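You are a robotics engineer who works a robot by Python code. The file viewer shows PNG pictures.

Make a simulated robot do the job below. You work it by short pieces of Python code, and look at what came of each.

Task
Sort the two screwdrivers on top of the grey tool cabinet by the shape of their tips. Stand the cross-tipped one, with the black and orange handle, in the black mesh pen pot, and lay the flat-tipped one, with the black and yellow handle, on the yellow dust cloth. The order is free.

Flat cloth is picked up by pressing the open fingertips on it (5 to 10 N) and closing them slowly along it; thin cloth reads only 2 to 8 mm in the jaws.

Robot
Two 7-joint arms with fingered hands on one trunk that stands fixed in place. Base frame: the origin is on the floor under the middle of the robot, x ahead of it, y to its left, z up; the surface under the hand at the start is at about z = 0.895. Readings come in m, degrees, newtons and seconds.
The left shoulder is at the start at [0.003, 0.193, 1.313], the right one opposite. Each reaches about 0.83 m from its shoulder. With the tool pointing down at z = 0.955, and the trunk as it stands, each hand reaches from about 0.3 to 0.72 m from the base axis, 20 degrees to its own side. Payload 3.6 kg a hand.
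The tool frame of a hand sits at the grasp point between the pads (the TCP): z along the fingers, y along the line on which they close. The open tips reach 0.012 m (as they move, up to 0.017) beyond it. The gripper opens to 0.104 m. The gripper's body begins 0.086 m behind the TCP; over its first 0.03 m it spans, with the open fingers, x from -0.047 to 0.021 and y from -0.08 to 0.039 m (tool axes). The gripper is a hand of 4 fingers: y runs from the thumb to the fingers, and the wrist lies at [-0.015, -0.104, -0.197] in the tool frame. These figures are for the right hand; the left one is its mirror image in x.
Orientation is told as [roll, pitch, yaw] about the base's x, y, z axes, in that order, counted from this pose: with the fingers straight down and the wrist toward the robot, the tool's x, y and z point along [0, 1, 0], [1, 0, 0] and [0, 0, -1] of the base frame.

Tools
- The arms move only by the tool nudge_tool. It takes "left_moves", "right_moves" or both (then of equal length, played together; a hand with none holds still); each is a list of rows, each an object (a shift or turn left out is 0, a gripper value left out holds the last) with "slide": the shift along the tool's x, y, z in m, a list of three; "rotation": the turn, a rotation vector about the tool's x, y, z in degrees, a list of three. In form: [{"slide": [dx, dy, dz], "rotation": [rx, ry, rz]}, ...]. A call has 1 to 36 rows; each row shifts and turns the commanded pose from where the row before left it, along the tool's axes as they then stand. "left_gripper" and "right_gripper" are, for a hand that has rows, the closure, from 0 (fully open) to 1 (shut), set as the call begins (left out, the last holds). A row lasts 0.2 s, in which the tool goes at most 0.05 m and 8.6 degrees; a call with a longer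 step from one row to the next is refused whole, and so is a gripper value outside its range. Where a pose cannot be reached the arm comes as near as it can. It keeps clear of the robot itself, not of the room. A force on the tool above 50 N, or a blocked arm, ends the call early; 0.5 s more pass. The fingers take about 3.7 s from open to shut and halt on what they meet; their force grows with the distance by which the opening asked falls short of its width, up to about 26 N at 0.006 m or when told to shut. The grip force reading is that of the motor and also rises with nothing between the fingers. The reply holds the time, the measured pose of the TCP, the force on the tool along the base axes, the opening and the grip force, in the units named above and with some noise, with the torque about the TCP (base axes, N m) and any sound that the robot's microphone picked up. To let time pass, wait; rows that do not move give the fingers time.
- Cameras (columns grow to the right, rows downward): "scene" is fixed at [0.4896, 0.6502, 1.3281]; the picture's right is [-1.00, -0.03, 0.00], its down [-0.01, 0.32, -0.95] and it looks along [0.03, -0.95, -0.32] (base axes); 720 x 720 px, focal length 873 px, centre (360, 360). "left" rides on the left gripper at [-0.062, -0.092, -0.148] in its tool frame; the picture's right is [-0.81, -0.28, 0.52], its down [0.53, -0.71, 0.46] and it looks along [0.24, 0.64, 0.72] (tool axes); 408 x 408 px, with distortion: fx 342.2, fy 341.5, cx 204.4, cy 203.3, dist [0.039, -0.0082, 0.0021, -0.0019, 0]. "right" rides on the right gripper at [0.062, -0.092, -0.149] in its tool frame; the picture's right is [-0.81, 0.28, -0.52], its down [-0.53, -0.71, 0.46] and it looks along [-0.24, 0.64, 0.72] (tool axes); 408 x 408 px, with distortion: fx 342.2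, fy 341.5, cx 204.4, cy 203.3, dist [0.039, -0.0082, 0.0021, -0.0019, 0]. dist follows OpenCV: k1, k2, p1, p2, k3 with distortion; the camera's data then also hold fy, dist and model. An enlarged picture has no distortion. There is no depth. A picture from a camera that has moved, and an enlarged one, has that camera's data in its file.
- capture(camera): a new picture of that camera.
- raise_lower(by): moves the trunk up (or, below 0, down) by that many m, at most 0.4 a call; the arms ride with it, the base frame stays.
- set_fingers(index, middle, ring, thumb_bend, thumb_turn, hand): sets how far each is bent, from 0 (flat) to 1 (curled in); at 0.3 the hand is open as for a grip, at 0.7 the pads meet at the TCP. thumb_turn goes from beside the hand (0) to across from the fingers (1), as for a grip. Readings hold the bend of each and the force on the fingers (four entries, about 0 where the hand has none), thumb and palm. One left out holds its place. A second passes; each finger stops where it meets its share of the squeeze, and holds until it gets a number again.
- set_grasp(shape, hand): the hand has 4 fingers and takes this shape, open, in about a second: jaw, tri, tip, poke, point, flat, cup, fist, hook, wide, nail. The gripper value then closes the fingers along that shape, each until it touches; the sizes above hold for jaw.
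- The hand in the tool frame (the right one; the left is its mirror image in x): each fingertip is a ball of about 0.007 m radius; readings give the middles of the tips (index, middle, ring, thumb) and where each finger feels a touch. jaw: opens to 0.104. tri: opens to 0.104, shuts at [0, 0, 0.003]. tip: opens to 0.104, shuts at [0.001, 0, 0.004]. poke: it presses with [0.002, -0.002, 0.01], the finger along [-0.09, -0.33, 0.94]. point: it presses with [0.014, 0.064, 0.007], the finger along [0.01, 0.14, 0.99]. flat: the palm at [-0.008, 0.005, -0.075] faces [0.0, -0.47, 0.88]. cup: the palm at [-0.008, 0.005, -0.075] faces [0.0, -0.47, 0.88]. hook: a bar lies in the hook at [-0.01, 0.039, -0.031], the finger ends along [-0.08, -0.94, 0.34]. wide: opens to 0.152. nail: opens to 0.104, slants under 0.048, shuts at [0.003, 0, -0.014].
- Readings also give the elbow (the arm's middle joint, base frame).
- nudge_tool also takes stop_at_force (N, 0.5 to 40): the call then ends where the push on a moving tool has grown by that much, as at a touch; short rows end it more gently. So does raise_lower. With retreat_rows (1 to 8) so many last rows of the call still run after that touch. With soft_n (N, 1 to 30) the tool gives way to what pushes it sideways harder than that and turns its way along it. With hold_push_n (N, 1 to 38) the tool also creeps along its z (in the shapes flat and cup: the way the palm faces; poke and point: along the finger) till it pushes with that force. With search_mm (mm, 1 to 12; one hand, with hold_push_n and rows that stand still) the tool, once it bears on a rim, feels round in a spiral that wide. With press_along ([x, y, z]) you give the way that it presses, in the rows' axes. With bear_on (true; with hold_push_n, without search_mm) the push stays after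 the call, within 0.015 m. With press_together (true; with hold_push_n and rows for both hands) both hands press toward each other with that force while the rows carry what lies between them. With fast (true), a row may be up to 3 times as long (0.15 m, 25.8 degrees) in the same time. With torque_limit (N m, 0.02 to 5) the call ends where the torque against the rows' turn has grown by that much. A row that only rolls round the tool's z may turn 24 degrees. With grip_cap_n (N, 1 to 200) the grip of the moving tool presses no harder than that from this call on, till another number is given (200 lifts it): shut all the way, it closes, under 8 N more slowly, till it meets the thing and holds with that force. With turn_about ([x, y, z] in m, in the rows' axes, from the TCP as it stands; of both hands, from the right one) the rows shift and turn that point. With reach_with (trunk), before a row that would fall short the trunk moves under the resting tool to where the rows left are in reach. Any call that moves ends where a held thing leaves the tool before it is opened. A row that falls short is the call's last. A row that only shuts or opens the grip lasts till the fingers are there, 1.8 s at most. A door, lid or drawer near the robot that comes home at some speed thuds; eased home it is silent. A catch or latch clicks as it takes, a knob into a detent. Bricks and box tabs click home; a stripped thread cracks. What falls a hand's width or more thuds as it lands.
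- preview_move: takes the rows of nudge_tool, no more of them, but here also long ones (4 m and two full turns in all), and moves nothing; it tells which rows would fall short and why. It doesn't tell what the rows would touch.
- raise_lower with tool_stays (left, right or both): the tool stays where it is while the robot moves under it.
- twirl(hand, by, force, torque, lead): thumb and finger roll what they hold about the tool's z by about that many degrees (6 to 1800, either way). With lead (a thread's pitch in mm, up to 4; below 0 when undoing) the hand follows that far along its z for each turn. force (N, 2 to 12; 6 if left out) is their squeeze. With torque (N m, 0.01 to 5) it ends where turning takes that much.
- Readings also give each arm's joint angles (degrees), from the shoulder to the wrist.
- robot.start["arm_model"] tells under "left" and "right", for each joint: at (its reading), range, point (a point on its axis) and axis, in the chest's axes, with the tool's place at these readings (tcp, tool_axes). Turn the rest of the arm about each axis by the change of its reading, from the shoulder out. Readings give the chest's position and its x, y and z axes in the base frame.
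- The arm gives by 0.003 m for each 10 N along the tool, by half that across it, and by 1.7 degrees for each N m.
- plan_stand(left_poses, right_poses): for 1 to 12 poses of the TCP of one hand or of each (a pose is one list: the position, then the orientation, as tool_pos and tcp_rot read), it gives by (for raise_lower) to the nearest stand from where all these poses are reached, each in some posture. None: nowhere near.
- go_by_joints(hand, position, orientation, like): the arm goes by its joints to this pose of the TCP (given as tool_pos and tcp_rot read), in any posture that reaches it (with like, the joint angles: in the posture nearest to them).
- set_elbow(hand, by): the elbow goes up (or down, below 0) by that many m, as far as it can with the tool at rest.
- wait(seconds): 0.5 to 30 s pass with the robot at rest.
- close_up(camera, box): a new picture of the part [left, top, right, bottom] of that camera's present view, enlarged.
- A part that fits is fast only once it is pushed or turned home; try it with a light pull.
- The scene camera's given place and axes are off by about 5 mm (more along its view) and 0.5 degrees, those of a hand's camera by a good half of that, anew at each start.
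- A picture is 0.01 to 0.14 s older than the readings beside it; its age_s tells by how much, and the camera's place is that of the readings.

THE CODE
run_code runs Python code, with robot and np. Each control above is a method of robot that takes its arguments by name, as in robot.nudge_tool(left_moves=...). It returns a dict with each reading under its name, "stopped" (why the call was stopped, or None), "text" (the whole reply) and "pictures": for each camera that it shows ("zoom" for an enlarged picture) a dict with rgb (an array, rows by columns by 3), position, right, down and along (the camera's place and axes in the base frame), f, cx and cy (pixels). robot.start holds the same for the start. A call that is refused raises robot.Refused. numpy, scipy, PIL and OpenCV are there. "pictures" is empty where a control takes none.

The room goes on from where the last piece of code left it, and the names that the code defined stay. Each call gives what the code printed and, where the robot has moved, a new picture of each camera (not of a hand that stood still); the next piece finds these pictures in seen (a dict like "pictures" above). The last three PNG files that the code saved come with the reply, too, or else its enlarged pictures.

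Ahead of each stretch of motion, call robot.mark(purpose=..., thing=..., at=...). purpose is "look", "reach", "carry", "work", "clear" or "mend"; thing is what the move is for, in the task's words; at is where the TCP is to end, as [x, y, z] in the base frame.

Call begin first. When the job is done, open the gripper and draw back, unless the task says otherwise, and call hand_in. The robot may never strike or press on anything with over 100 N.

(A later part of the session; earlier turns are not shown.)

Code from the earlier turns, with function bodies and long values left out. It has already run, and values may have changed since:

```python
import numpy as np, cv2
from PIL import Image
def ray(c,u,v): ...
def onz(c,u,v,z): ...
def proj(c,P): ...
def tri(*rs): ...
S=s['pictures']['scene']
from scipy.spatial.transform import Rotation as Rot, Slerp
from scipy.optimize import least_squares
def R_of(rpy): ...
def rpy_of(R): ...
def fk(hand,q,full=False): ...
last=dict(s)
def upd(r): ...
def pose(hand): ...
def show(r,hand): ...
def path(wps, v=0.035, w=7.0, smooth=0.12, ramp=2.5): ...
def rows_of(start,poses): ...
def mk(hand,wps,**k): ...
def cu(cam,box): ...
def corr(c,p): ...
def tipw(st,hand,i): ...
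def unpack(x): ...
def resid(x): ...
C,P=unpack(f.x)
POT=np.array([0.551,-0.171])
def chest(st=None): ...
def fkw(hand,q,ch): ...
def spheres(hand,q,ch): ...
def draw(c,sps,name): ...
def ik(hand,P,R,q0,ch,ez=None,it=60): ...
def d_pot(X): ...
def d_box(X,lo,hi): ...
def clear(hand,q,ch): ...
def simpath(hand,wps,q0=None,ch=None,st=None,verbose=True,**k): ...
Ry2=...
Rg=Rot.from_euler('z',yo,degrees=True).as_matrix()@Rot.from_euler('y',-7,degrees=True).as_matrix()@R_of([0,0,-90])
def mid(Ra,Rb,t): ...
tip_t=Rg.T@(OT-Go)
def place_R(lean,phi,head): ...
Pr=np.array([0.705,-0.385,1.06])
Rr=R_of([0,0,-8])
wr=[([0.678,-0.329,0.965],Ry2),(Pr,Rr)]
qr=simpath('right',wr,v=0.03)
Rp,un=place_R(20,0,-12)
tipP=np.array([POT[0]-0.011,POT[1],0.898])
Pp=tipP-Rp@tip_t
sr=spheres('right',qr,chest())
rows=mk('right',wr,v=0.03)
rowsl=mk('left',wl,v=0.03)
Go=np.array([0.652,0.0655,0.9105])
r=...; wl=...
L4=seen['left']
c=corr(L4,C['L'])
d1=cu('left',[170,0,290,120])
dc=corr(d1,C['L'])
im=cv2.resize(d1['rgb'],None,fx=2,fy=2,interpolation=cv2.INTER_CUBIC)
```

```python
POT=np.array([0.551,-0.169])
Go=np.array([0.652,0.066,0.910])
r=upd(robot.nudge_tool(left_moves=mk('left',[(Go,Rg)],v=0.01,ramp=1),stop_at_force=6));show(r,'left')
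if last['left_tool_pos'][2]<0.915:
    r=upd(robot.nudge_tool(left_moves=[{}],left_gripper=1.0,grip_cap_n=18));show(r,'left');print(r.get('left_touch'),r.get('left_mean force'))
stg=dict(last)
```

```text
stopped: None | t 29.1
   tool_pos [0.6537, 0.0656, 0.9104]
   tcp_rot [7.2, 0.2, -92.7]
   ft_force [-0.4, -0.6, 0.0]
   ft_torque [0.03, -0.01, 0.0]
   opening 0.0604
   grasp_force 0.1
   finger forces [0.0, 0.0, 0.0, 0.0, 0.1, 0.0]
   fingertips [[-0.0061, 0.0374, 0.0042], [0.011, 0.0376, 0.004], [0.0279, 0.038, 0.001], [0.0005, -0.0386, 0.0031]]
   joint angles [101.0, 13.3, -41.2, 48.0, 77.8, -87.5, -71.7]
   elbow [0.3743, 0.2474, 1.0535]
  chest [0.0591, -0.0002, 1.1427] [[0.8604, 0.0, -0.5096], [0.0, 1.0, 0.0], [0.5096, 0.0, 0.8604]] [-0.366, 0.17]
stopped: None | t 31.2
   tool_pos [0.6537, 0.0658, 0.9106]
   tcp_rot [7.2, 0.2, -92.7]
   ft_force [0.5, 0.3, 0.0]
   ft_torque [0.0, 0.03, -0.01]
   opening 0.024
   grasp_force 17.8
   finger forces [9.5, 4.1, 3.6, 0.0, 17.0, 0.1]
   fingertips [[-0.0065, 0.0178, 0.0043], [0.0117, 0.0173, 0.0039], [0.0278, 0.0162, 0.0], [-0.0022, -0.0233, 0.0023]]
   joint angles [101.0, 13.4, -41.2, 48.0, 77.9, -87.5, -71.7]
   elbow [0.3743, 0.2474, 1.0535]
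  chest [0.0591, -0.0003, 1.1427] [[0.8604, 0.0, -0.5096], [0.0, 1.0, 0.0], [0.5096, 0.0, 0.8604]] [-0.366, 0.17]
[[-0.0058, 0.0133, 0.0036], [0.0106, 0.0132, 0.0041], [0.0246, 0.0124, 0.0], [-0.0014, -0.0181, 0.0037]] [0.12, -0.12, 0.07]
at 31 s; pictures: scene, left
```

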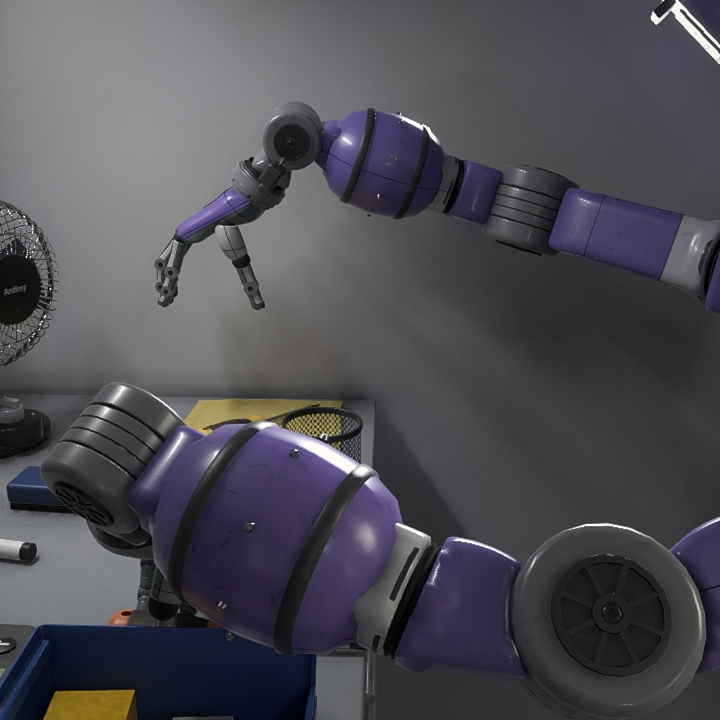

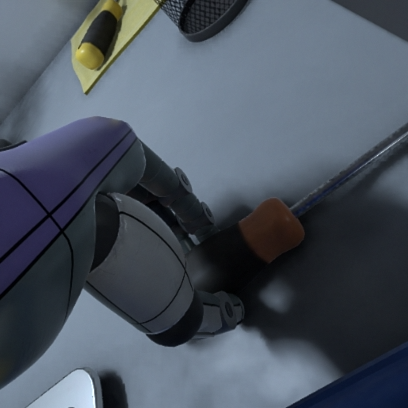

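```python
L5=seen['left'];c=corr(L5,C['L']);Pg,Rgm=pose('left')
n1=onz(c,295,212,0.9055);n2=onz(c,407,133,0.902);print(n1,n2)
u=(n1-n2)/np.linalg.norm(n1-n2);OT=n1-0.100*u;print(u,OT)
tip_t=Rgm.T@(OT-Pg);u_t=Rgm.T@u;print(tip_t,u_t)
Rp,un=place_R(19,0,-12)
tipA=np.array([POT[0]+0.002,POT[1],1.015]);Pa=tipA-Rp@tip_t
Pp=np.array([POT[0]-0.012,POT[1],0.898])-Rp@tip_t;print(Pa,Pp)
w2=[(Pg+[-0.005,0,0.075],Rgm),([0.63,-0.02,1.135],mid(Rgm,Rp,0.55)),(Pa+[0.002,0.03,0.018],Rp),(Pa,Rp)]
q=np.array(last['left_joint angles'],float)
for Pq,Rq in path([pose('left')]+[(np.array(p),R) for p,R in w2],v=0.03,w=6):
    q,e=ik('left',Pq,Rq,q,chest());t=Pq+Rq@tip_t;cl=clear('left',q,chest())
    print(Pq.round(3),'tip',t.round(3),round(d_pot(t),3),q.round(0),min(cl.values()))
rows=mk('left',w2,v=0.03,w=6);print(len(rows),robot.preview_move(left_moves=rows)['text'])
```

```text
[0.5984 0.0692 0.9055] [0.538 0.069 0.902]
[0.9983 0.0035 0.0579] [0.4985 0.0689 0.8997]
[-0.1553  0.0043 -0.0087] [ 0.9964 -0.0507  0.0677]
[ 0.6011 -0.1721  1.1629] [ 0.5871 -0.1721  1.0459]
[0.653 0.066 0.916] tip [0.498 0.069 0.906] 0.203 [102.  13. -41.  48.  78. -88. -71.] (0.03, 'thumb')
[0.652 0.066 0.934] tip [0.497 0.069 0.923] 0.203 [103.  13. -41.  48.  78. -89. -70.] (0.037, 'thumb')
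[0.65  0.065 0.963] tip [0.495 0.068 0.951] 0.203 [106.  14. -40.  50.  79. -92. -68.] (0.056, 'thumb')
[0.648 0.061 0.989] tip [0.493 0.064 0.972] 0.199 [107.  14. -40.  53.  79. -92. -65.] (0.08, 'thumb')
[0.645 0.05  1.014] tip [0.493 0.055 0.984] 0.19 [106.  15. -39.  60.  78. -91. -63.] (0.086, 'fore')
[0.642 0.037 1.037] tip [0.493 0.043 0.992] 0.178 [106.  16. -39.  68.  77. -89. -61.] (0.091, 'fore')
[0.639 0.023 1.06 ] tip [0.496 0.03  1.   ] 0.166 [106.  17. -38.  74.  76. -86. -59.] (0.096, 'fore')
[0.637 0.01  1.083] tip [0.5   0.018 1.009] 0.154 [106.  17. -38.  79.  74. -84. -58.] (0.102, 'fore')
[ 0.634 -0.003  1.106] tip [0.505 0.005 1.019] 0.142 [106.  17. -38.  83.  72. -82. -58.] (0.107, 'elbow')
[ 0.63  -0.018  1.126] tip [ 0.511 -0.01   1.027] 0.128 [107.  16. -38.  87.  69. -79. -57.] (0.107, 'elbow')
[ 0.626 -0.037  1.141] tip [ 0.517 -0.029  1.03 ] 0.11 [106.  16. -39.  90.  66. -76. -57.] (0.105, 'elbow')
[ 0.621 -0.06   1.15 ] tip [ 0.524 -0.052  1.029] 0.087 [105.  14. -40.  94.  61. -72. -56.] (0.101, 'elbow')
[ 0.616 -0.082  1.158] tip [ 0.532 -0.076  1.028] 0.065 [105.  13. -42.  97.  56. -69. -55.] (0.098, 'elbow')
[ 0.611 -0.105  1.167] tip [ 0.54  -0.1    1.029] 0.047 [104.  11. -43.  99.  51. -65. -55.] (0.094, 'elbow')
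[ 0.606 -0.129  1.174] tip [ 0.549 -0.124  1.03 ] 0.038 [103.   9. -45. 100.  45. -62. -55.] (0.091, 'elbow')
[ 0.603 -0.152  1.172] tip [ 0.553 -0.149  1.025] 0.033 [102.   6. -47. 100.  40. -59. -54.] (0.088, 'elbow')
[ 0.602 -0.167  1.166] tip [ 0.553 -0.164  1.018] 0.026 [101.   4. -49.  99.  37. -58. -54.] (0.087, 'elbow')
[ 0.601 -0.172  1.163] tip [ 0.553 -0.169  1.015] 0.023 [101.   4. -49.  98.  37. -58. -53.] (0.087, 'elbow')
18 every row is in reach
left fingertips at the last pose, as now bent (base frame): [[0.597, -0.189, 1.156], [0.602, -0.19, 1.173], [0.603, -0.188, 1.19], [0.607, -0.148, 1.161]]
at 31 s; pictures: scene
```

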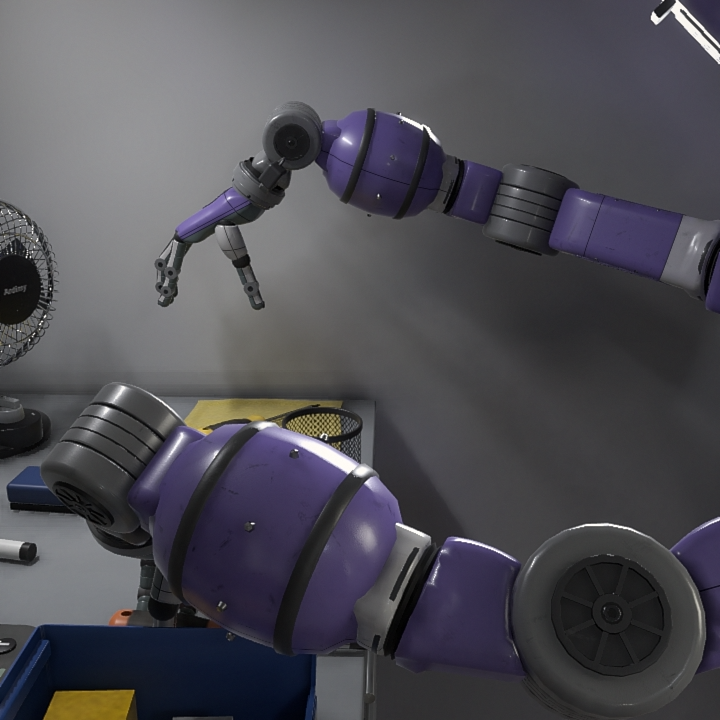

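```python
robot.mark(purpose='carry',thing='cross-tipped screwdriver, into the black mesh pen pot',at=[float(a) for a in Pp])
r=upd(robot.nudge_tool(left_moves=rows));show(r,'left');print(clear('left',last['left_joint angles'],chest()))
e1=cu('scene',[190,230,430,470]);Pq,Rq=pose('left');ec=corr(e1,C['S']);im=e1['rgb'].copy()
for a in (0,0.1,0.207):
    uv=proj(ec,Pq+Rq@(tip_t+a*u_t));print(uv);cv2.circle(im,(int(uv[0]),int(uv[1])),3,(0,255,0),1)
Image.fromarray(im).save('m1.png');sta=dict(last)
```

```text
stopped: None | t 35.2
   tool_pos [0.5984, -0.171, 1.1628]
   tcp_rot [75.3, -1.2, -102.9]
   ft_force [0.0, 0.0, -0.6]
   ft_torque [0.0, 0.0, -0.01]
   opening 0.0232
   grasp_force 18.1
   finger forces [10.0, 4.9, 2.8, 0.0, 17.7, 0.1]
   fingertips [[-0.0065, 0.0178, 0.0043], [0.0117, 0.0173, 0.0039], [0.0276, 0.0172, -0.0001], [-0.001, -0.0229, 0.0031]]
   joint angles [103.9, 6.2, -52.6, 98.9, 37.7, -55.8, -49.8]
   elbow [0.3849, 0.2029, 1.0613]
  chest [0.0592, -0.0003, 1.1426] [[0.8603, 0.0, -0.5097], [0.0, 1.0, 0.0], [0.5097, 0.0, 0.8603]] [-0.366, 0.17]
{'pot': (0.157, 'cam'), 'bin': (0.091, 'elbow'), 'cab': (0.137, 'elbow'), 'fan': (0.31, 'thumb'), 'wall': (0.339, 'palm')}
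[398.0566 515.0752]
[294.202  239.3237]
[174.9415 -77.3335]
at 35 s; pictures: scene, left, m1.png
```

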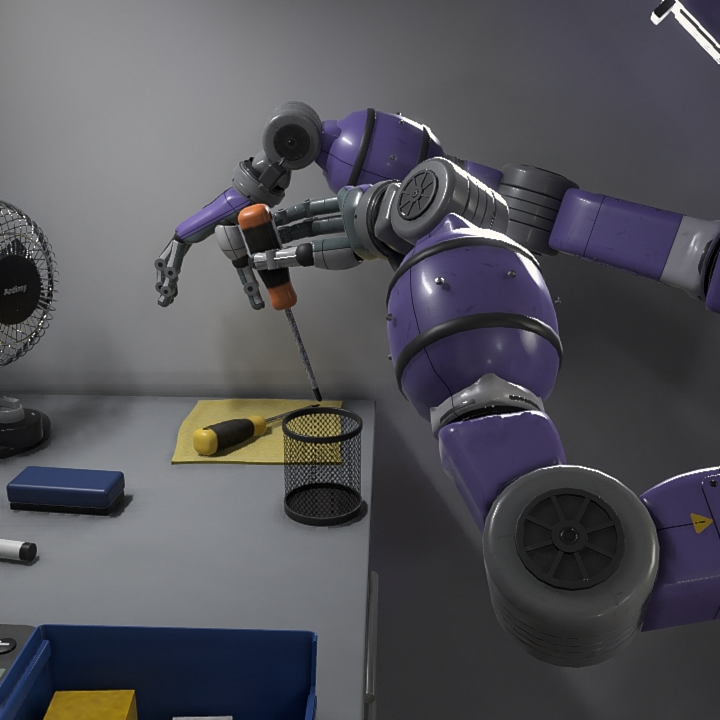

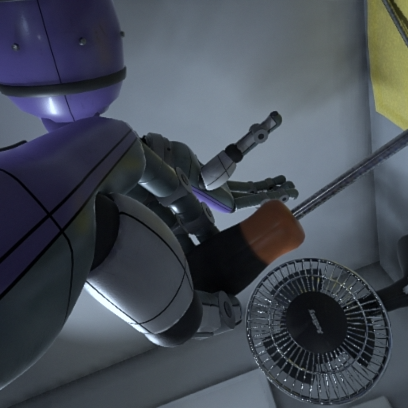

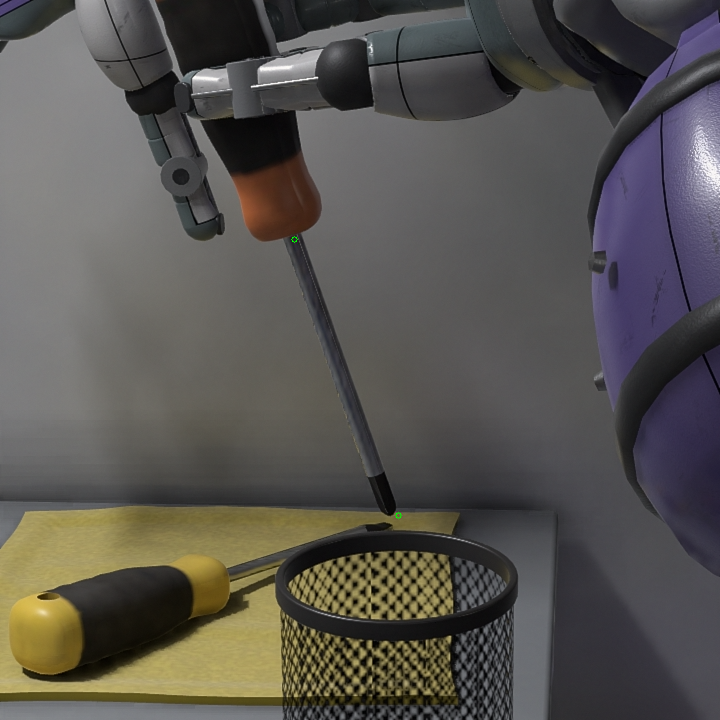

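```python
def ony(c,u,v,y):
    o,d=ray(c,u,v);return o+d*(y-o[1])/d[1]
Pq,Rq=pose('left')
t0_=Pq+Rq@tip_t;n0_=Pq+Rq@(tip_t+0.1*u_t)
t1=ony(ec,391,515,t0_[1]);n1=ony(ec,292,236,n0_[1]);print(t0_,t1,n0_,n1)
tip_t=Rq.T@(t1-Pq);u_t=Rq.T@(n1-t1);u_t/=np.linalg.norm(u_t)
print('rim inner',ony(ec,287,577,POT[1]),ony(ec,507,580,POT[1]))
Rp,un=place_R(28,0,-12)
tipB=np.array([0.526,POT[1],0.915]);Pb=tipB-Rp@tip_t
w3=[(Pb,Rp)];q=np.array(last['left_joint angles'],float)
prof=[(a,0.003) for a in np.linspace(0.002,0.1,30)]+[(0.108,0.0135),(0.125,0.012),(0.15,0.016)]
def rimgap(Pq,Rq):
    g=[]
    for a,rr in prof:
        X=Pq+Rq@(tip_t+a*u_t);g.append(np.hypot(np.linalg.norm(X[:2]-POT)-0.039,max(0,X[2]-0.9895))-0.002-rr)
    return min(g)
for Pq,Rq in path([pose('left')]+w3,v=0.016,w=4,ramp=2):
    q,e=ik('left',Pq,Rq,q,chest());print(Pq.round(3),(Pq+Rq@tip_t).round(3),round(rimgap(Pq,Rq),4),q.round(0),clear('left',q,chest()))
robot.mark(purpose='carry',thing='cross-tipped screwdriver, into the black mesh pen pot',at=[float(a) for a in Pb+[-0.004,0,-0.017]])
r=upd(robot.nudge_tool(left_moves=mk('left',w3,v=0.016,w=4,ramp=2)));show(r,'left')
e2=cu('scene',[220,350,400,530]);Pq,Rq=pose('left');ec=corr(e2,C['S']);im=e2['rgb'].copy()
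for a in (0,0.1,0.207):
    uv=proj(ec,Pq+Rq@(tip_t+a*u_t));print(uv);cv2.circle(im,(int(uv[0]),int(uv[1])),3,(0,255,0),1)
Image.fromarray(im).save('m1.png');print(Pq+Rq@tip_t,rimgap(Pq,Rq))
```

```text
[ 0.5502 -0.1675  1.0149] [ 0.5525 -0.1675  1.015 ] [ 0.5828 -0.1678  1.1095] [ 0.5835 -0.1678  1.1106]
rim inner [ 0.588  -0.169   0.9915] [ 0.5138 -0.169   0.9916]
[ 0.598 -0.171  1.159] [ 0.552 -0.168  1.011] 0.0391 [103.   6. -53.  99.  38. -56. -50.] {'pot': (0.156, 'cam'), 'bin': (0.09, 'elbow'), 'cab': (0.135, 'elbow'), 'fan': (0.311, 'thumb'), 'wall': (0.34, 'palm')}
[ 0.598 -0.171  1.147] [ 0.549 -0.168  1.   ] 0.0341 [102.   7. -53.  99.  38. -56. -49.] {'pot': (0.149, 'cam'), 'bin': (0.088, 'elbow'), 'cab': (0.131, 'elbow'), 'fan': (0.311, 'thumb'), 'wall': (0.34, 'palm')}
[ 0.598 -0.171  1.131] [ 0.545 -0.168  0.986] 0.0284 [101.   7. -53. 100.  38. -55. -49.] {'pot': (0.14, 'cam'), 'bin': (0.083, 'fore'), 'cab': (0.125, 'elbow'), 'fan': (0.311, 'thumb'), 'wall': (0.34, 'palm')}
[ 0.598 -0.171  1.116] [ 0.541 -0.168  0.972] 0.0247 [ 99.   7. -54. 100.  37. -55. -49.] {'pot': (0.127, 'thumb'), 'bin': (0.078, 'fore'), 'cab': (0.12, 'elbow'), 'fan': (0.31, 'thumb'), 'wall': (0.34, 'palm')}
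[ 0.598 -0.172  1.1  ] [ 0.537 -0.168  0.957] 0.0209 [ 98.   8. -54. 100.  37. -54. -49.] {'pot': (0.113, 'thumb'), 'bin': (0.073, 'fore'), 'cab': (0.116, 'elbow'), 'fan': (0.31, 'thumb'), 'wall': (0.34, 'palm')}
[ 0.597 -0.172  1.084] [ 0.533 -0.169  0.943] 0.0172 [ 96.   8. -55.  99.  37. -53. -48.] {'pot': (0.098, 'thumb'), 'bin': (0.07, 'fore'), 'cab': (0.112, 'elbow'), 'fan': (0.309, 'thumb'), 'wall': (0.34, 'palm')}
[ 0.597 -0.172  1.068] [ 0.53  -0.169  0.929] 0.0136 [ 95.   8. -55.  99.  38. -53. -48.] {'pot': (0.084, 'thumb'), 'bin': (0.067, 'fore'), 'cab': (0.109, 'elbow'), 'fan': (0.309, 'palm'), 'wall': (0.34, 'palm')}
[ 0.597 -0.172  1.057] [ 0.527 -0.169  0.918] 0.0108 [ 94.   8. -56.  99.  38. -52. -48.] {'pot': (0.073, 'thumb'), 'bin': (0.065, 'fore'), 'cab': (0.107, 'elbow'), 'fan': (0.308, 'thumb'), 'wall': (0.34, 'palm')}
[ 0.597 -0.172  1.053] [ 0.526 -0.169  0.915] 0.0092 [ 93.   8. -56.  99.  38. -52. -48.] {'pot': (0.069, 'thumb'), 'bin': (0.064, 'fore'), 'cab': (0.105, 'fore'), 'fan': (0.308, 'palm'), 'wall': (0.34, 'palm')}
stopped: None | t 37.3
   tool_pos [0.5978, -0.1723, 1.0517]
   tcp_rot [65.8, -3.8, -103.0]
   ft_force [0.5, 0.2, -1.1]
   ft_torque [-0.01, 0.0, -0.03]
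   opening 0.0228
   grasp_force 18.4
   finger forces [9.9, 5.1, 3.5, 0.1, 18.2, 0.0]
   fingertips [[-0.0065, 0.0178, 0.0043], [0.0117, 0.0173, 0.0039], [0.0276, 0.0172, -0.0001], [-0.001, -0.0229, 0.0031]]
   joint angles [93.3, 8.1, -55.8, 98.6, 37.2, -51.5, -48.3]
   elbow [0.3615, 0.2122, 1.0065]
  chest [0.0592, -0.0003, 1.1426] [[0.8603, 0.0, -0.5097], [0.0, 1.0, 0.0], [0.5097, 0.0, 0.8603]] [-0.366, 0.17]
[502.7447 569.6803]
[317.3029 249.7409]
[ 105.9621 -114.8817]
[ 0.5274 -0.1693  0.9138] 0.007891690758291407
at 37 s; pictures: scene, left, m1.png
```

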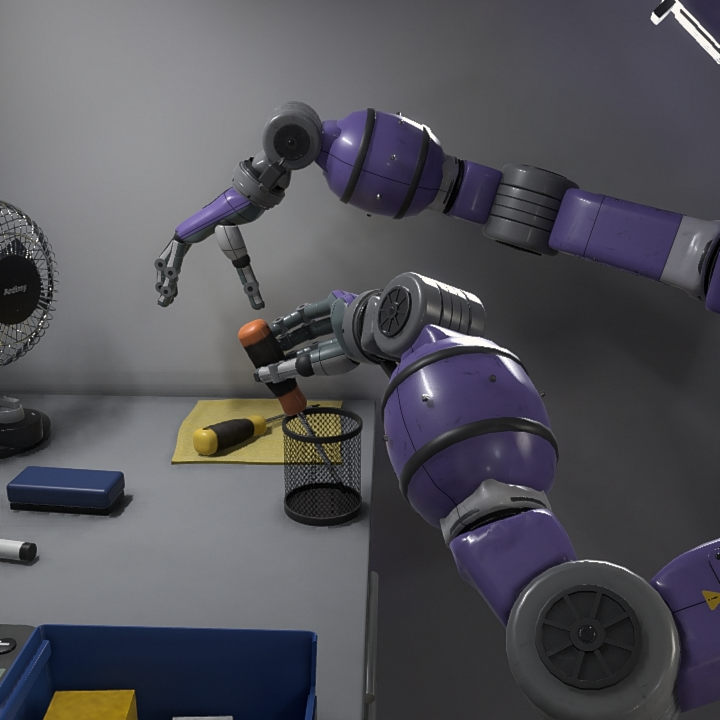

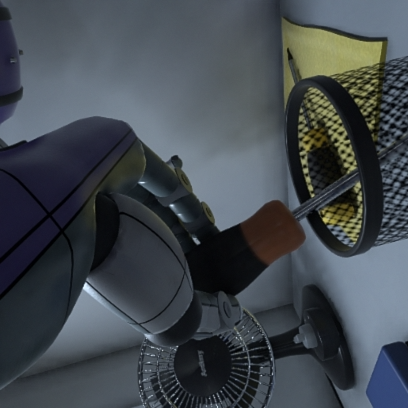

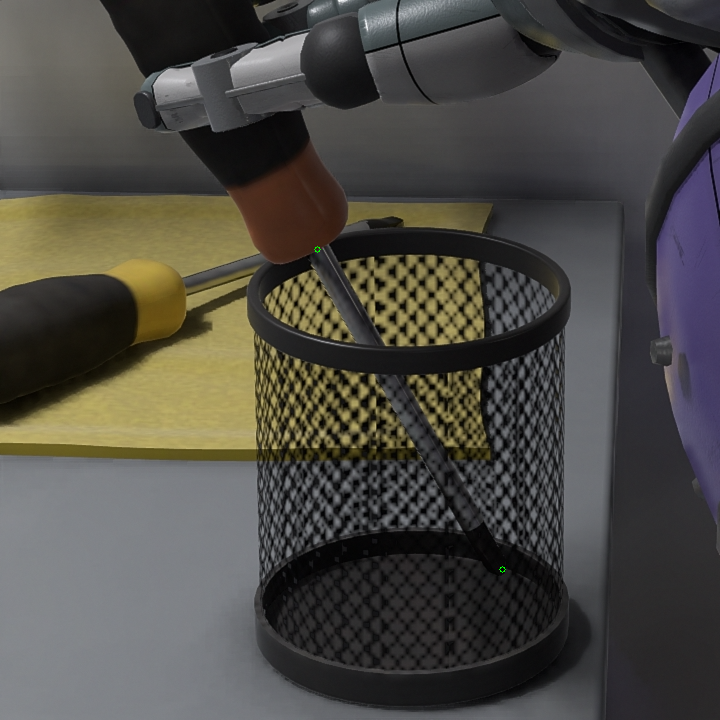

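```python
f1=cu('left',[208,60,408,270]);fc=corr(f1,C['L']);im=cv2.resize(f1['rgb'],None,fx=2,fy=2,interpolation=cv2.INTER_CUBIC)
im=np.clip(im.astype(float)*1.6,0,255).astype('uint8')
for t in np.linspace(0,2*np.pi,48):
    uv=proj(fc,[POT[0]+0.039*np.cos(t),POT[1]+0.039*np.sin(t),0.9915])*2;cv2.circle(im,(int(uv[0]),int(uv[1])),2,(0,255,0),-1)
for a in np.linspace(0,0.1,11):
    uv=proj(fc,Pq+Rq@(tip_t+a*u_t))*2;cv2.circle(im,(int(uv[0]),int(uv[1])),2,(255,0,0),-1)
Image.fromarray(im).save('m1.png')
```

```text
at 37 s; pictures: m1.png
```

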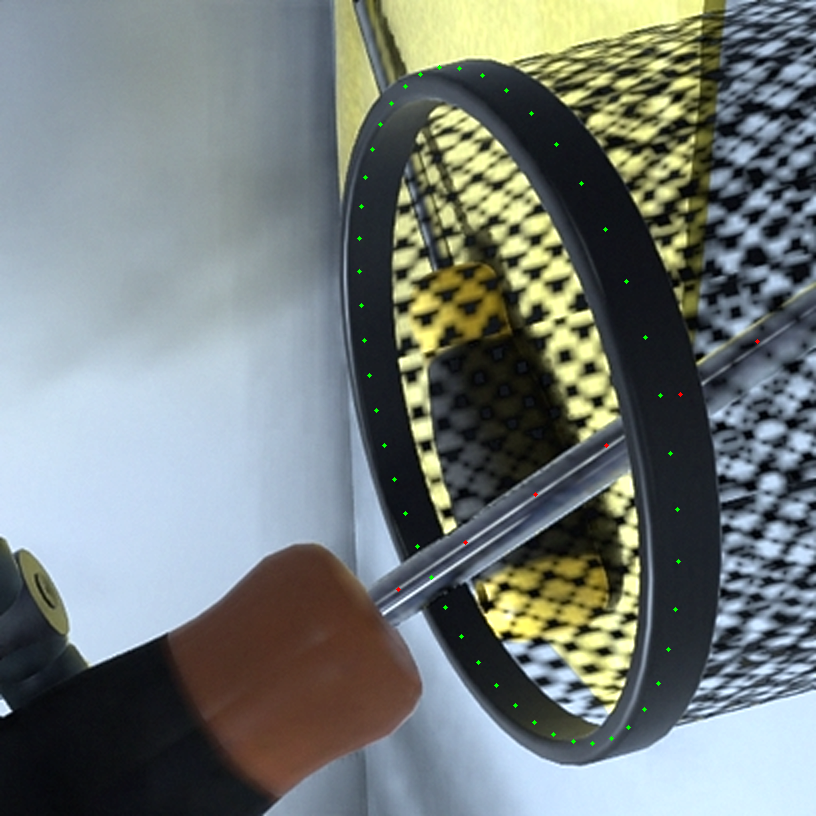

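```python
pts=np.array([(345,270),(362,400),(412,565),(478,695),(560,750),(630,690),(645,550),(625,380),(570,215),(500,112),(440,85),(385,107),(355,180)])/2
def res(p):
    cur=np.array([proj(fc,[p[0]+0.039*np.cos(t),p[1]+0.039*np.sin(t),p[2]]) for t in np.linspace(0,2*np.pi,1500)])
    return [np.linalg.norm(cur-a,axis=1).min() for a in pts]
g=least_squares(res,[POT[0],POT[1],0.993],x_scale=0.002,diff_step=1e-4);print('pot in hand cam',g.x,g.fun.round(1))
print('neck',tri(ray(fc,384/2,607/2),ray(ec,317,248)))
P0,R0_=pose('left')
rows=mk('left',[(P0+[-0.0045,0.001,-0.008],R0_),(P0+[-0.005,0.001,-0.018],R0_)],v=0.002,ramp=1)
r=upd(robot.nudge_tool(left_moves=rows,stop_at_force=1.8));show(r,'left')
e2=cu('scene',[220,350,400,530]);Pq,Rq=pose('left');ec=corr(e2,C['S']);im=np.clip(e2['rgb'].astype(float)*1.5,0,255).astype('uint8')
for a in (0,0.1,0.207):
    uv=proj(ec,Pq+Rq@(tip_t+a*u_t));cv2.circle(im,(int(uv[0]),int(uv[1])),3,(0,255,0),1)
Image.fromarray(im).save('m1.png');print(Pq+Rq@tip_t,rimgap(Pq,Rq))
f2=cu('left',[200,70,400,270]);Image.fromarray(np.clip(cv2.resize(f2['rgb'],None,fx=2,fy=2).astype(float)*1.6,0,255).astype('uint8')).save('m2.png')
```

```text
pot in hand cam [ 0.5527 -0.1706  0.9929] [0.3 1.2 1.4 2.5 1.5 1.6 3.3 0.8 2.2 3.1 0.7 1.1 1.1]
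neck (array([ 0.5737, -0.1662,  1.0047]), [np.float64(0.0006480074404038912), np.float64(0.0006480074404040008)])
stopped: stopped in row 11 (left hand): the force on the tool changed by as much as was asked; the commanded pose now lies on the row's line, as far along as the tool got | t 40.0
   tool_pos [0.5927, -0.1714, 1.0375]
   tcp_rot [65.7, -3.7, -102.9]
   ft_force [0.1, -0.2, -0.2]
   ft_torque [0.0, 0.03, 0.01]
   opening 0.0228
   grasp_force 17.8
   finger forces [10.4, 4.7, 4.0, 0.1, 18.3, 0.1]
   fingertips [[-0.0065, 0.0178, 0.0043], [0.0117, 0.0173, 0.0039], [0.0273, 0.0173, -0.0004], [-0.0008, -0.0225, 0.0029]]
   joint angles [91.2, 8.9, -56.5, 100.0, 35.5, -50.9, -47.7]
   elbow [0.3571, 0.2175, 0.9933]
  chest [0.0591, -0.0003, 1.1426] [[0.8604, 0.0, -0.5097], [0.0, 1.0, 0.0], [0.5097, 0.0, 0.8604]] [-0.366, 0.17]
[ 0.5221 -0.1682  0.8997] 0.002863433192978741
at 40 s; pictures: scene, left, m1.png, m2.png
```

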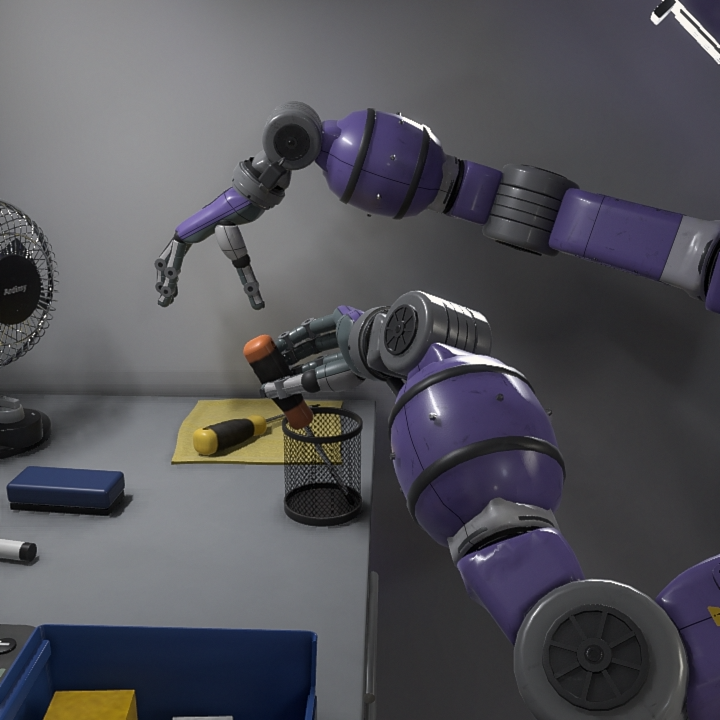

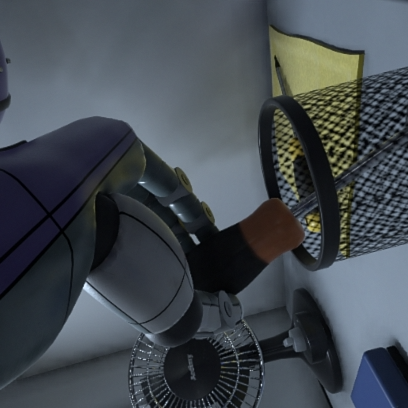

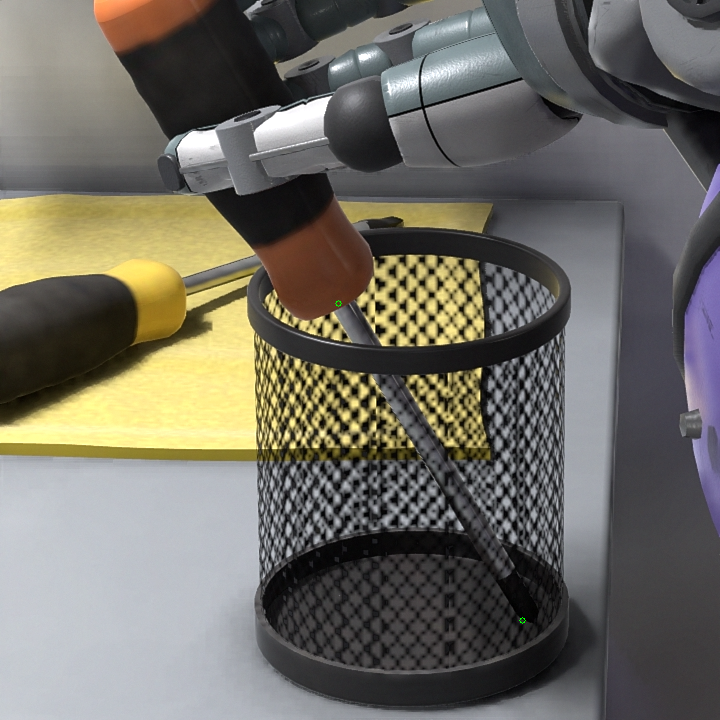

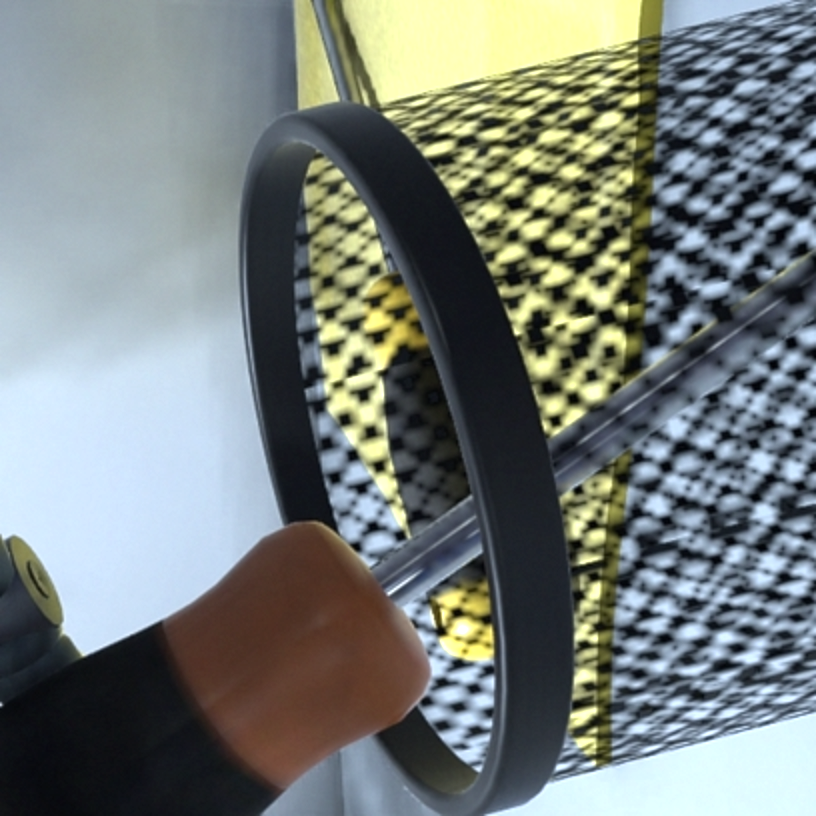

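```python
P0,R0_=pose('left');tp=P0+R0_@tip_t;dR=Rot.from_euler('y',2.0,degrees=True).as_matrix()
P1=tp+dR@(P0-tp)+[0,-0.001,0]
robot.mark(purpose='carry',thing='cross-tipped screwdriver, to rest on the rim of the pen pot',at=[float(a) for a in P1])
r=upd(robot.nudge_tool(left_moves=mk('left',[(P1,dR@R0_)],v=0.003,ramp=1),stop_at_force=4));show(r,'left')
e2=cu('scene',[220,350,400,530]);Image.fromarray(np.clip(e2['rgb'].astype(float)*1.5,0,255).astype('uint8')).save('m1.png')
f2=cu('left',[200,80,400,280]);Image.fromarray(np.clip(cv2.resize(f2['rgb'],None,fx=2,fy=2).astype(float)*1.6,0,255).astype('uint8')).save('m2.png')
```

```text
stopped: None | t 41.1
   tool_pos [0.5971, -0.1723, 1.0352]
   tcp_rot [63.7, -4.1, -102.8]
   ft_force [-0.8, -0.9, 0.4]
   ft_torque [0.01, 0.04, 0.02]
   opening 0.0228
   grasp_force 18.0
   finger forces [10.4, 4.6, 4.2, 0.0, 18.3, 0.0]
   fingertips [[-0.0065, 0.0178, 0.0043], [0.0117, 0.0173, 0.0039], [0.0273, 0.0173, -0.0004], [-0.0008, -0.0225, 0.0029]]
   joint angles [92.0, 8.3, -56.3, 98.0, 37.8, -51.1, -48.0]
   elbow [0.3574, 0.2146, 0.9977]
  chest [0.059, -0.0003, 1.1426] [[0.8604, 0.0, -0.5096], [0.0, 1.0, 0.0], [0.5096, 0.0, 0.8604]] [-0.366, 0.17]
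at 41 s; pictures: scene, left, m1.png, m2.png
```

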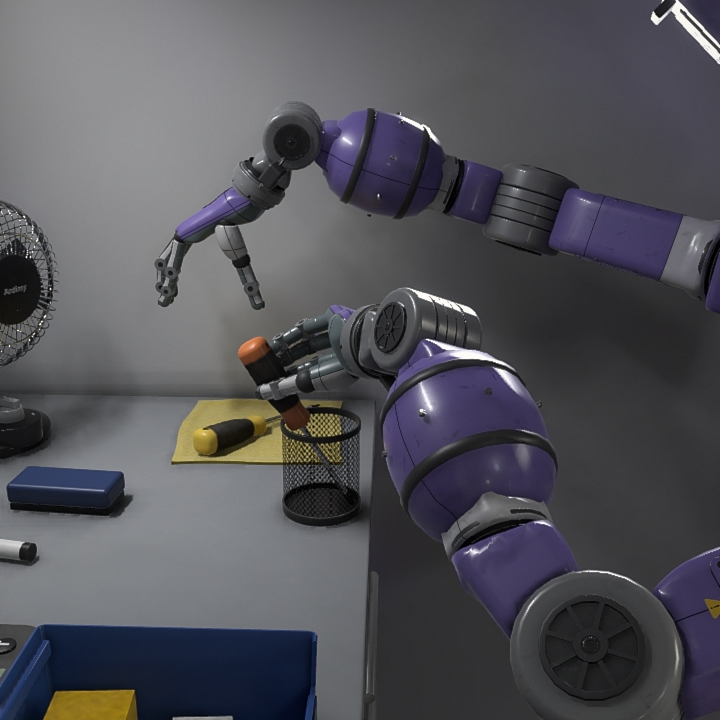

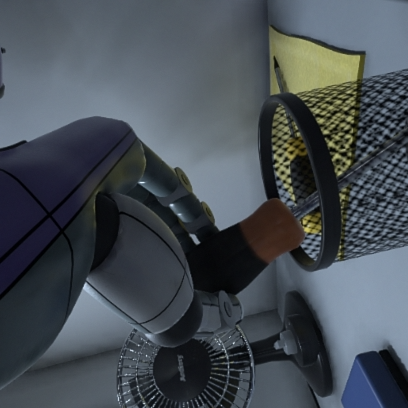

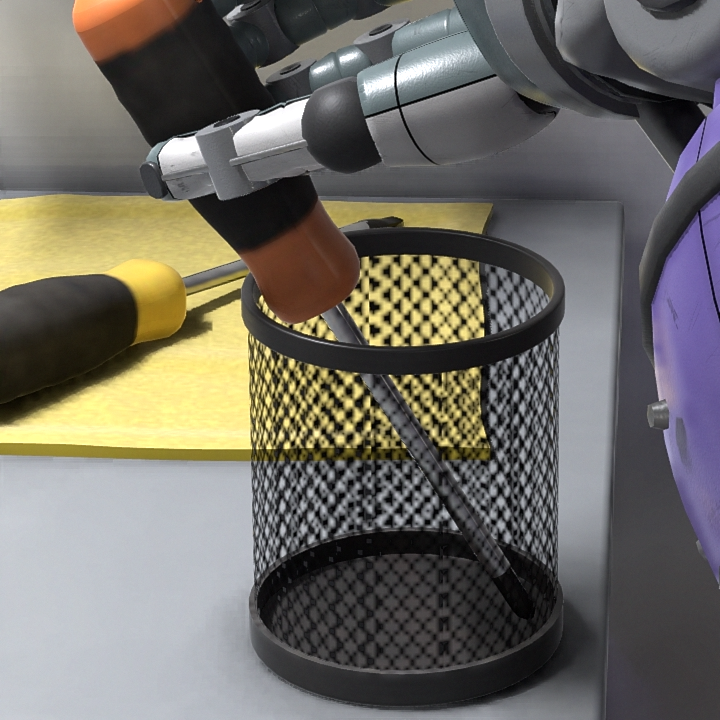

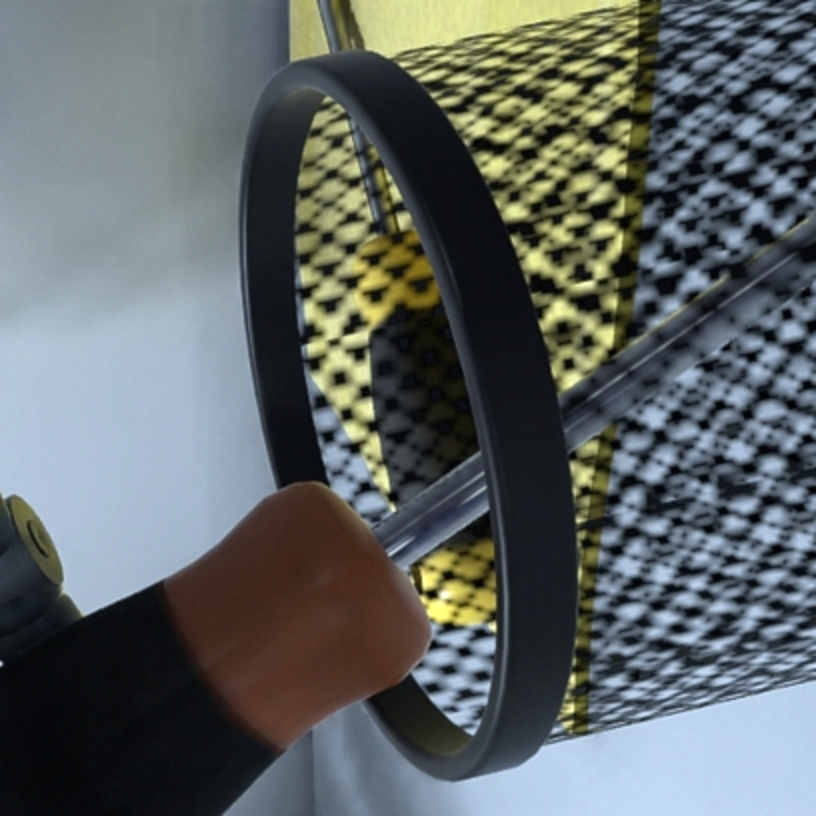

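```python
robot.mark(purpose='clear',thing='cross-tipped screwdriver in the pen pot',at=[0.52,-0.07,1.13])
r=upd(robot.nudge_tool(left_moves=[{}],left_gripper=0.42));show(r,'left')
e2=cu('scene',[210,325,420,535]);Image.fromarray(np.clip(e2['rgb'].astype(float)*1.5,0,255).astype('uint8')).save('m1.png')
print([l for l in r['text'].split('\n') if 'sound' in l or 'heard' in l])
```

```text
stopped: None | t 42.8
   tool_pos [0.5975, -0.1723, 1.0352]
   tcp_rot [63.8, -4.1, -102.8]
   ft_force [-0.1, -0.7, -1.0]
   ft_torque [-0.02, -0.01, -0.03]
   opening 0.0616
   grasp_force 0.1
   finger forces [0.0, 0.1, 0.0, 0.0, 0.1, 0.0]
   fingertips [[-0.0056, 0.0375, 0.0042], [0.0108, 0.0367, 0.0034], [0.0278, 0.0382, 0.0003], [0.0006, -0.0391, 0.002]]
   joint angles [92.0, 8.3, -56.3, 98.0, 37.7, -51.0, -48.1]
   elbow [0.3574, 0.2146, 0.9977]
  chest [0.0591, -0.0003, 1.1426] [[0.8604, 0.0, -0.5097], [0.0, 1.0, 0.0], [0.5097, 0.0, 0.8604]] [-0.366, 0.17]
[]
at 43 s; pictures: scene, left, m1.png
```

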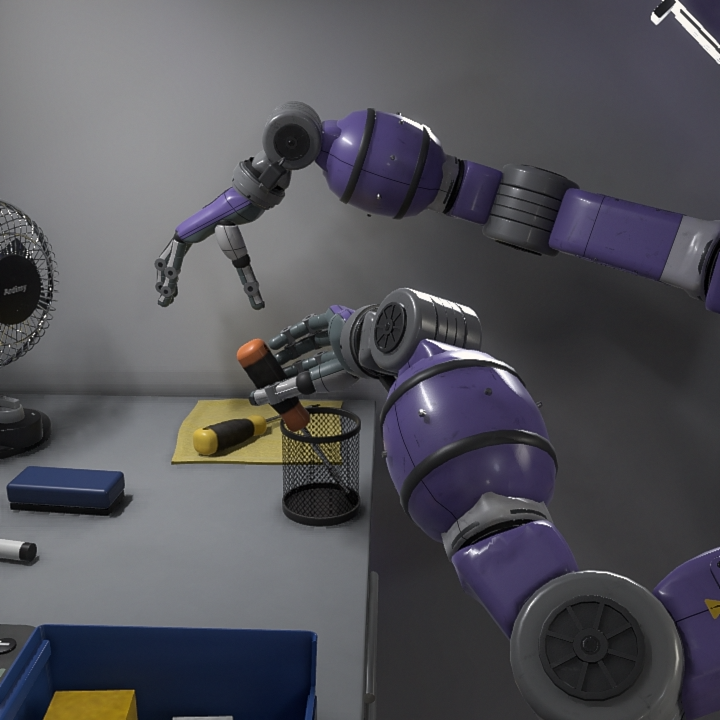

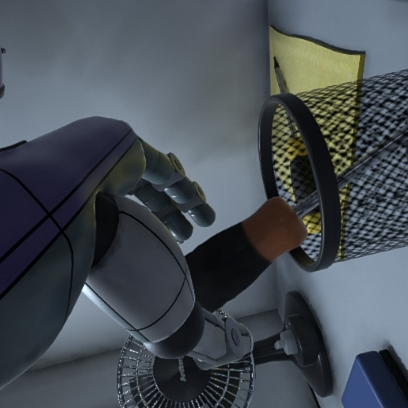

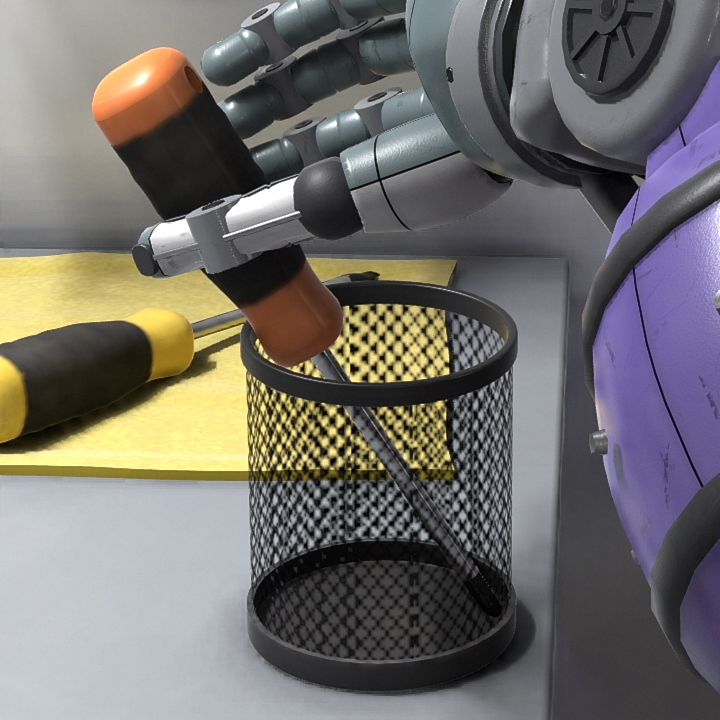

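```python
P0,R0_=pose('left');Pe=np.array([0.47,-0.08,1.14])
w4=[(P0-0.065*R0_[:,2],R0_),(Pe,R0_)]
q=simpath('left',w4,v=0.025,verbose=False);print(q.round(0),clear('left',q,chest()))
rows=mk('left',w4,v=0.025);pv=robot.preview_move(left_moves=rows);print(pv['text'])
if 'every row is in reach' in pv['text']:
    robot.mark(purpose='clear',thing='cross-tipped screwdriver in the pen pot',at=[float(a) for a in Pe])
    r=upd(robot.nudge_tool(left_moves=rows,left_gripper=0.0));show(r,'left')
e3=cu('scene',[150,310,390,550]);Image.fromarray(np.clip(e3['rgb'].astype(float)*1.3,0,255).astype('uint8')).save('m1.png')
```

```text
[ 98.  19. -44. 132.  48. -78. -33.] {'pot': (0.215, 'thumb'), 'bin': (0.095, 'elbow'), 'cab': (0.128, 'elbow'), 'fan': (0.455, 'palm'), 'wall': (0.431, 'palm')}
every row is in reach
left fingertips at the last pose, as now bent (base frame): [[0.464, -0.116, 1.135], [0.471, -0.117, 1.151], [0.475, -0.117, 1.168], [0.482, -0.043, 1.136]]
stopped: None | t 45.3
   tool_pos [0.4706, -0.0772, 1.1414]
   tcp_rot [63.8, -4.1, -102.8]
   ft_force [-0.2, 0.1, -0.7]
   ft_torque [0.0, 0.02, 0.01]
   opening 0.1029
   grasp_force 0.1
   finger forces [0.0, 0.0, 0.0, 0.1, 0.1, 0.1]
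   fingertips [[-0.0061, 0.0554, 0.0046], [0.0116, 0.0591, 0.004], [0.0283, 0.0598, 0.0008], [0.0001, -0.06, 0.0024]]
   joint angles [98.0, 19.7, -44.0, 131.9, 47.8, -77.1, -32.8]
   elbow [0.3628, 0.2788, 1.0372]
  chest [0.0591, -0.0003, 1.1426] [[0.8604, 0.0, -0.5096], [0.0, 1.0, 0.0], [0.5096, 0.0, 0.8604]] [-0.366, 0.17]
at 45 s; pictures: scene, left, m1.png
```

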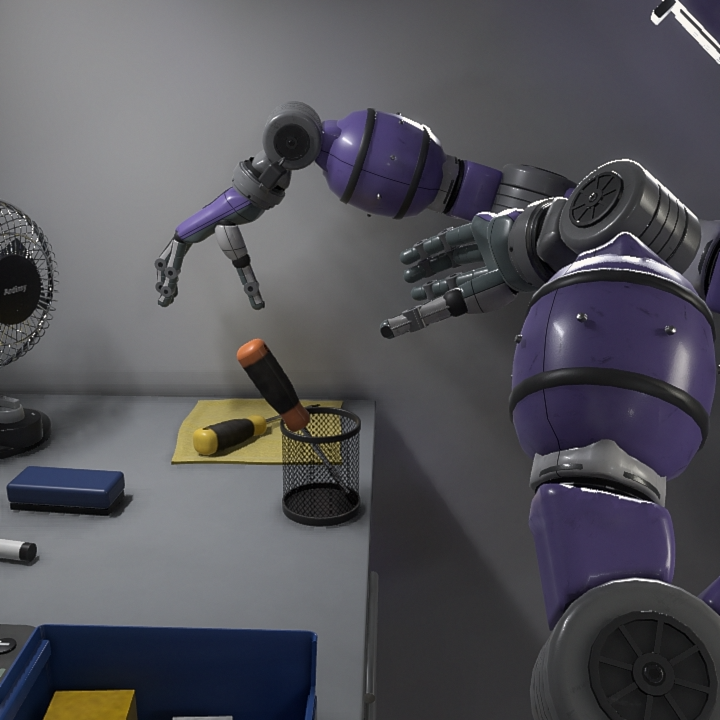

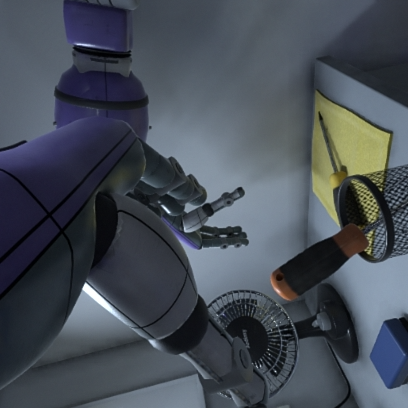

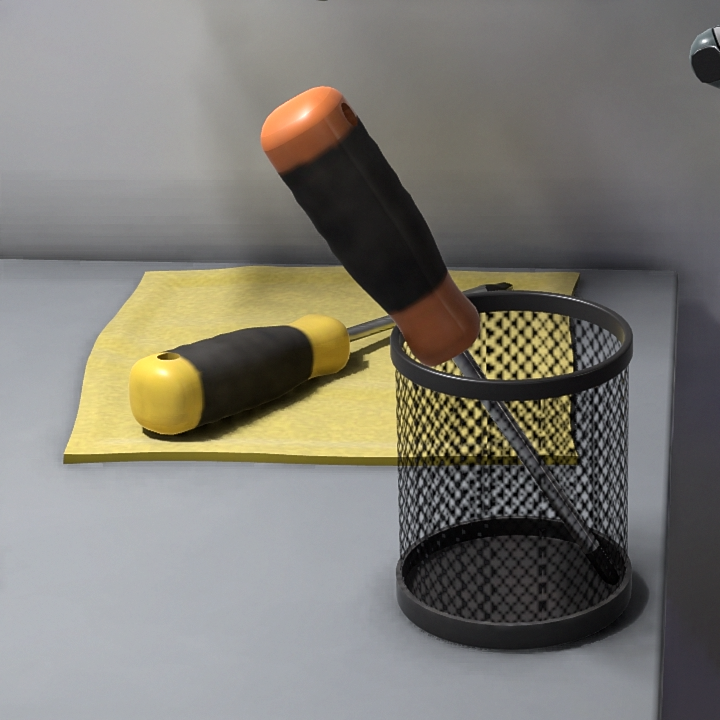

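```python
r=upd(robot.wait(seconds=2))
e4=cu('scene',[150,310,390,550])
def cen(im):
    a=im[60:200,230:390].astype(int);m=(a[...,0]>110)&(a[...,0]>1.5*a[...,1]);return np.argwhere(m).mean(0)
print(cen(e3['rgb']),cen(e4['rgb']),last['left_opening'],last['right_opening'])
Sn=robot.capture(camera='scene')['pictures']['scene']
Image.fromarray(np.hstack([S['rgb'][180:,:400],Sn['rgb'][180:,:400]])).save('m1.png')
```

```text
[56.8172 67.8614] [56.8241 67.8602] 0.1029 0.0983
at 47 s; pictures: scene, m1.png
```

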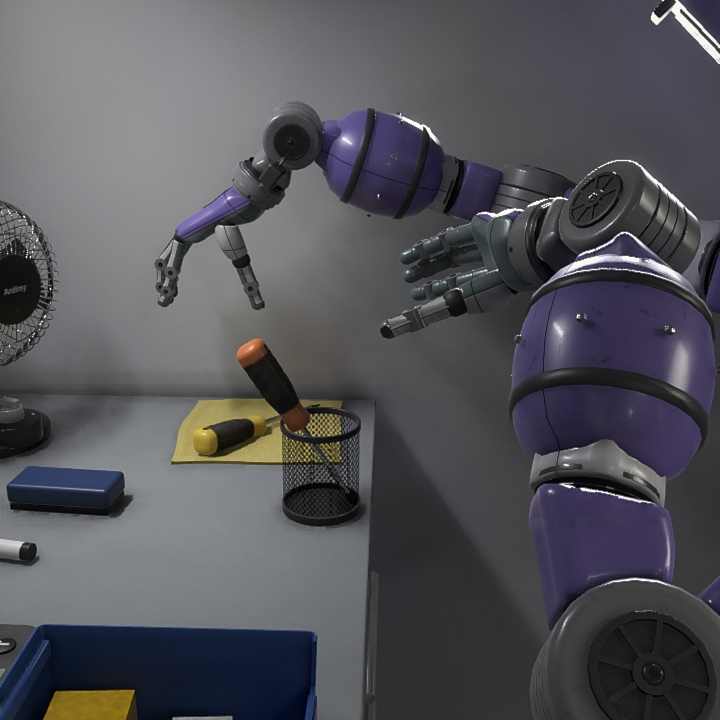

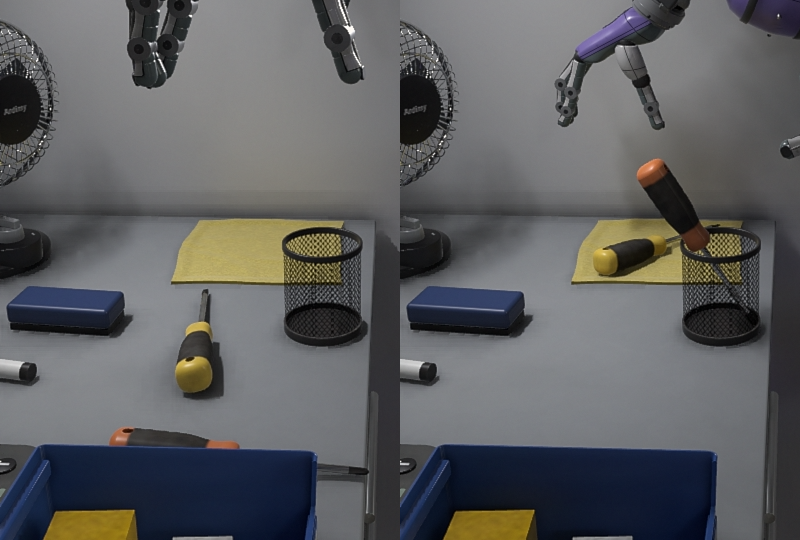

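Request:
hand_in()

```text
Handed in.
```

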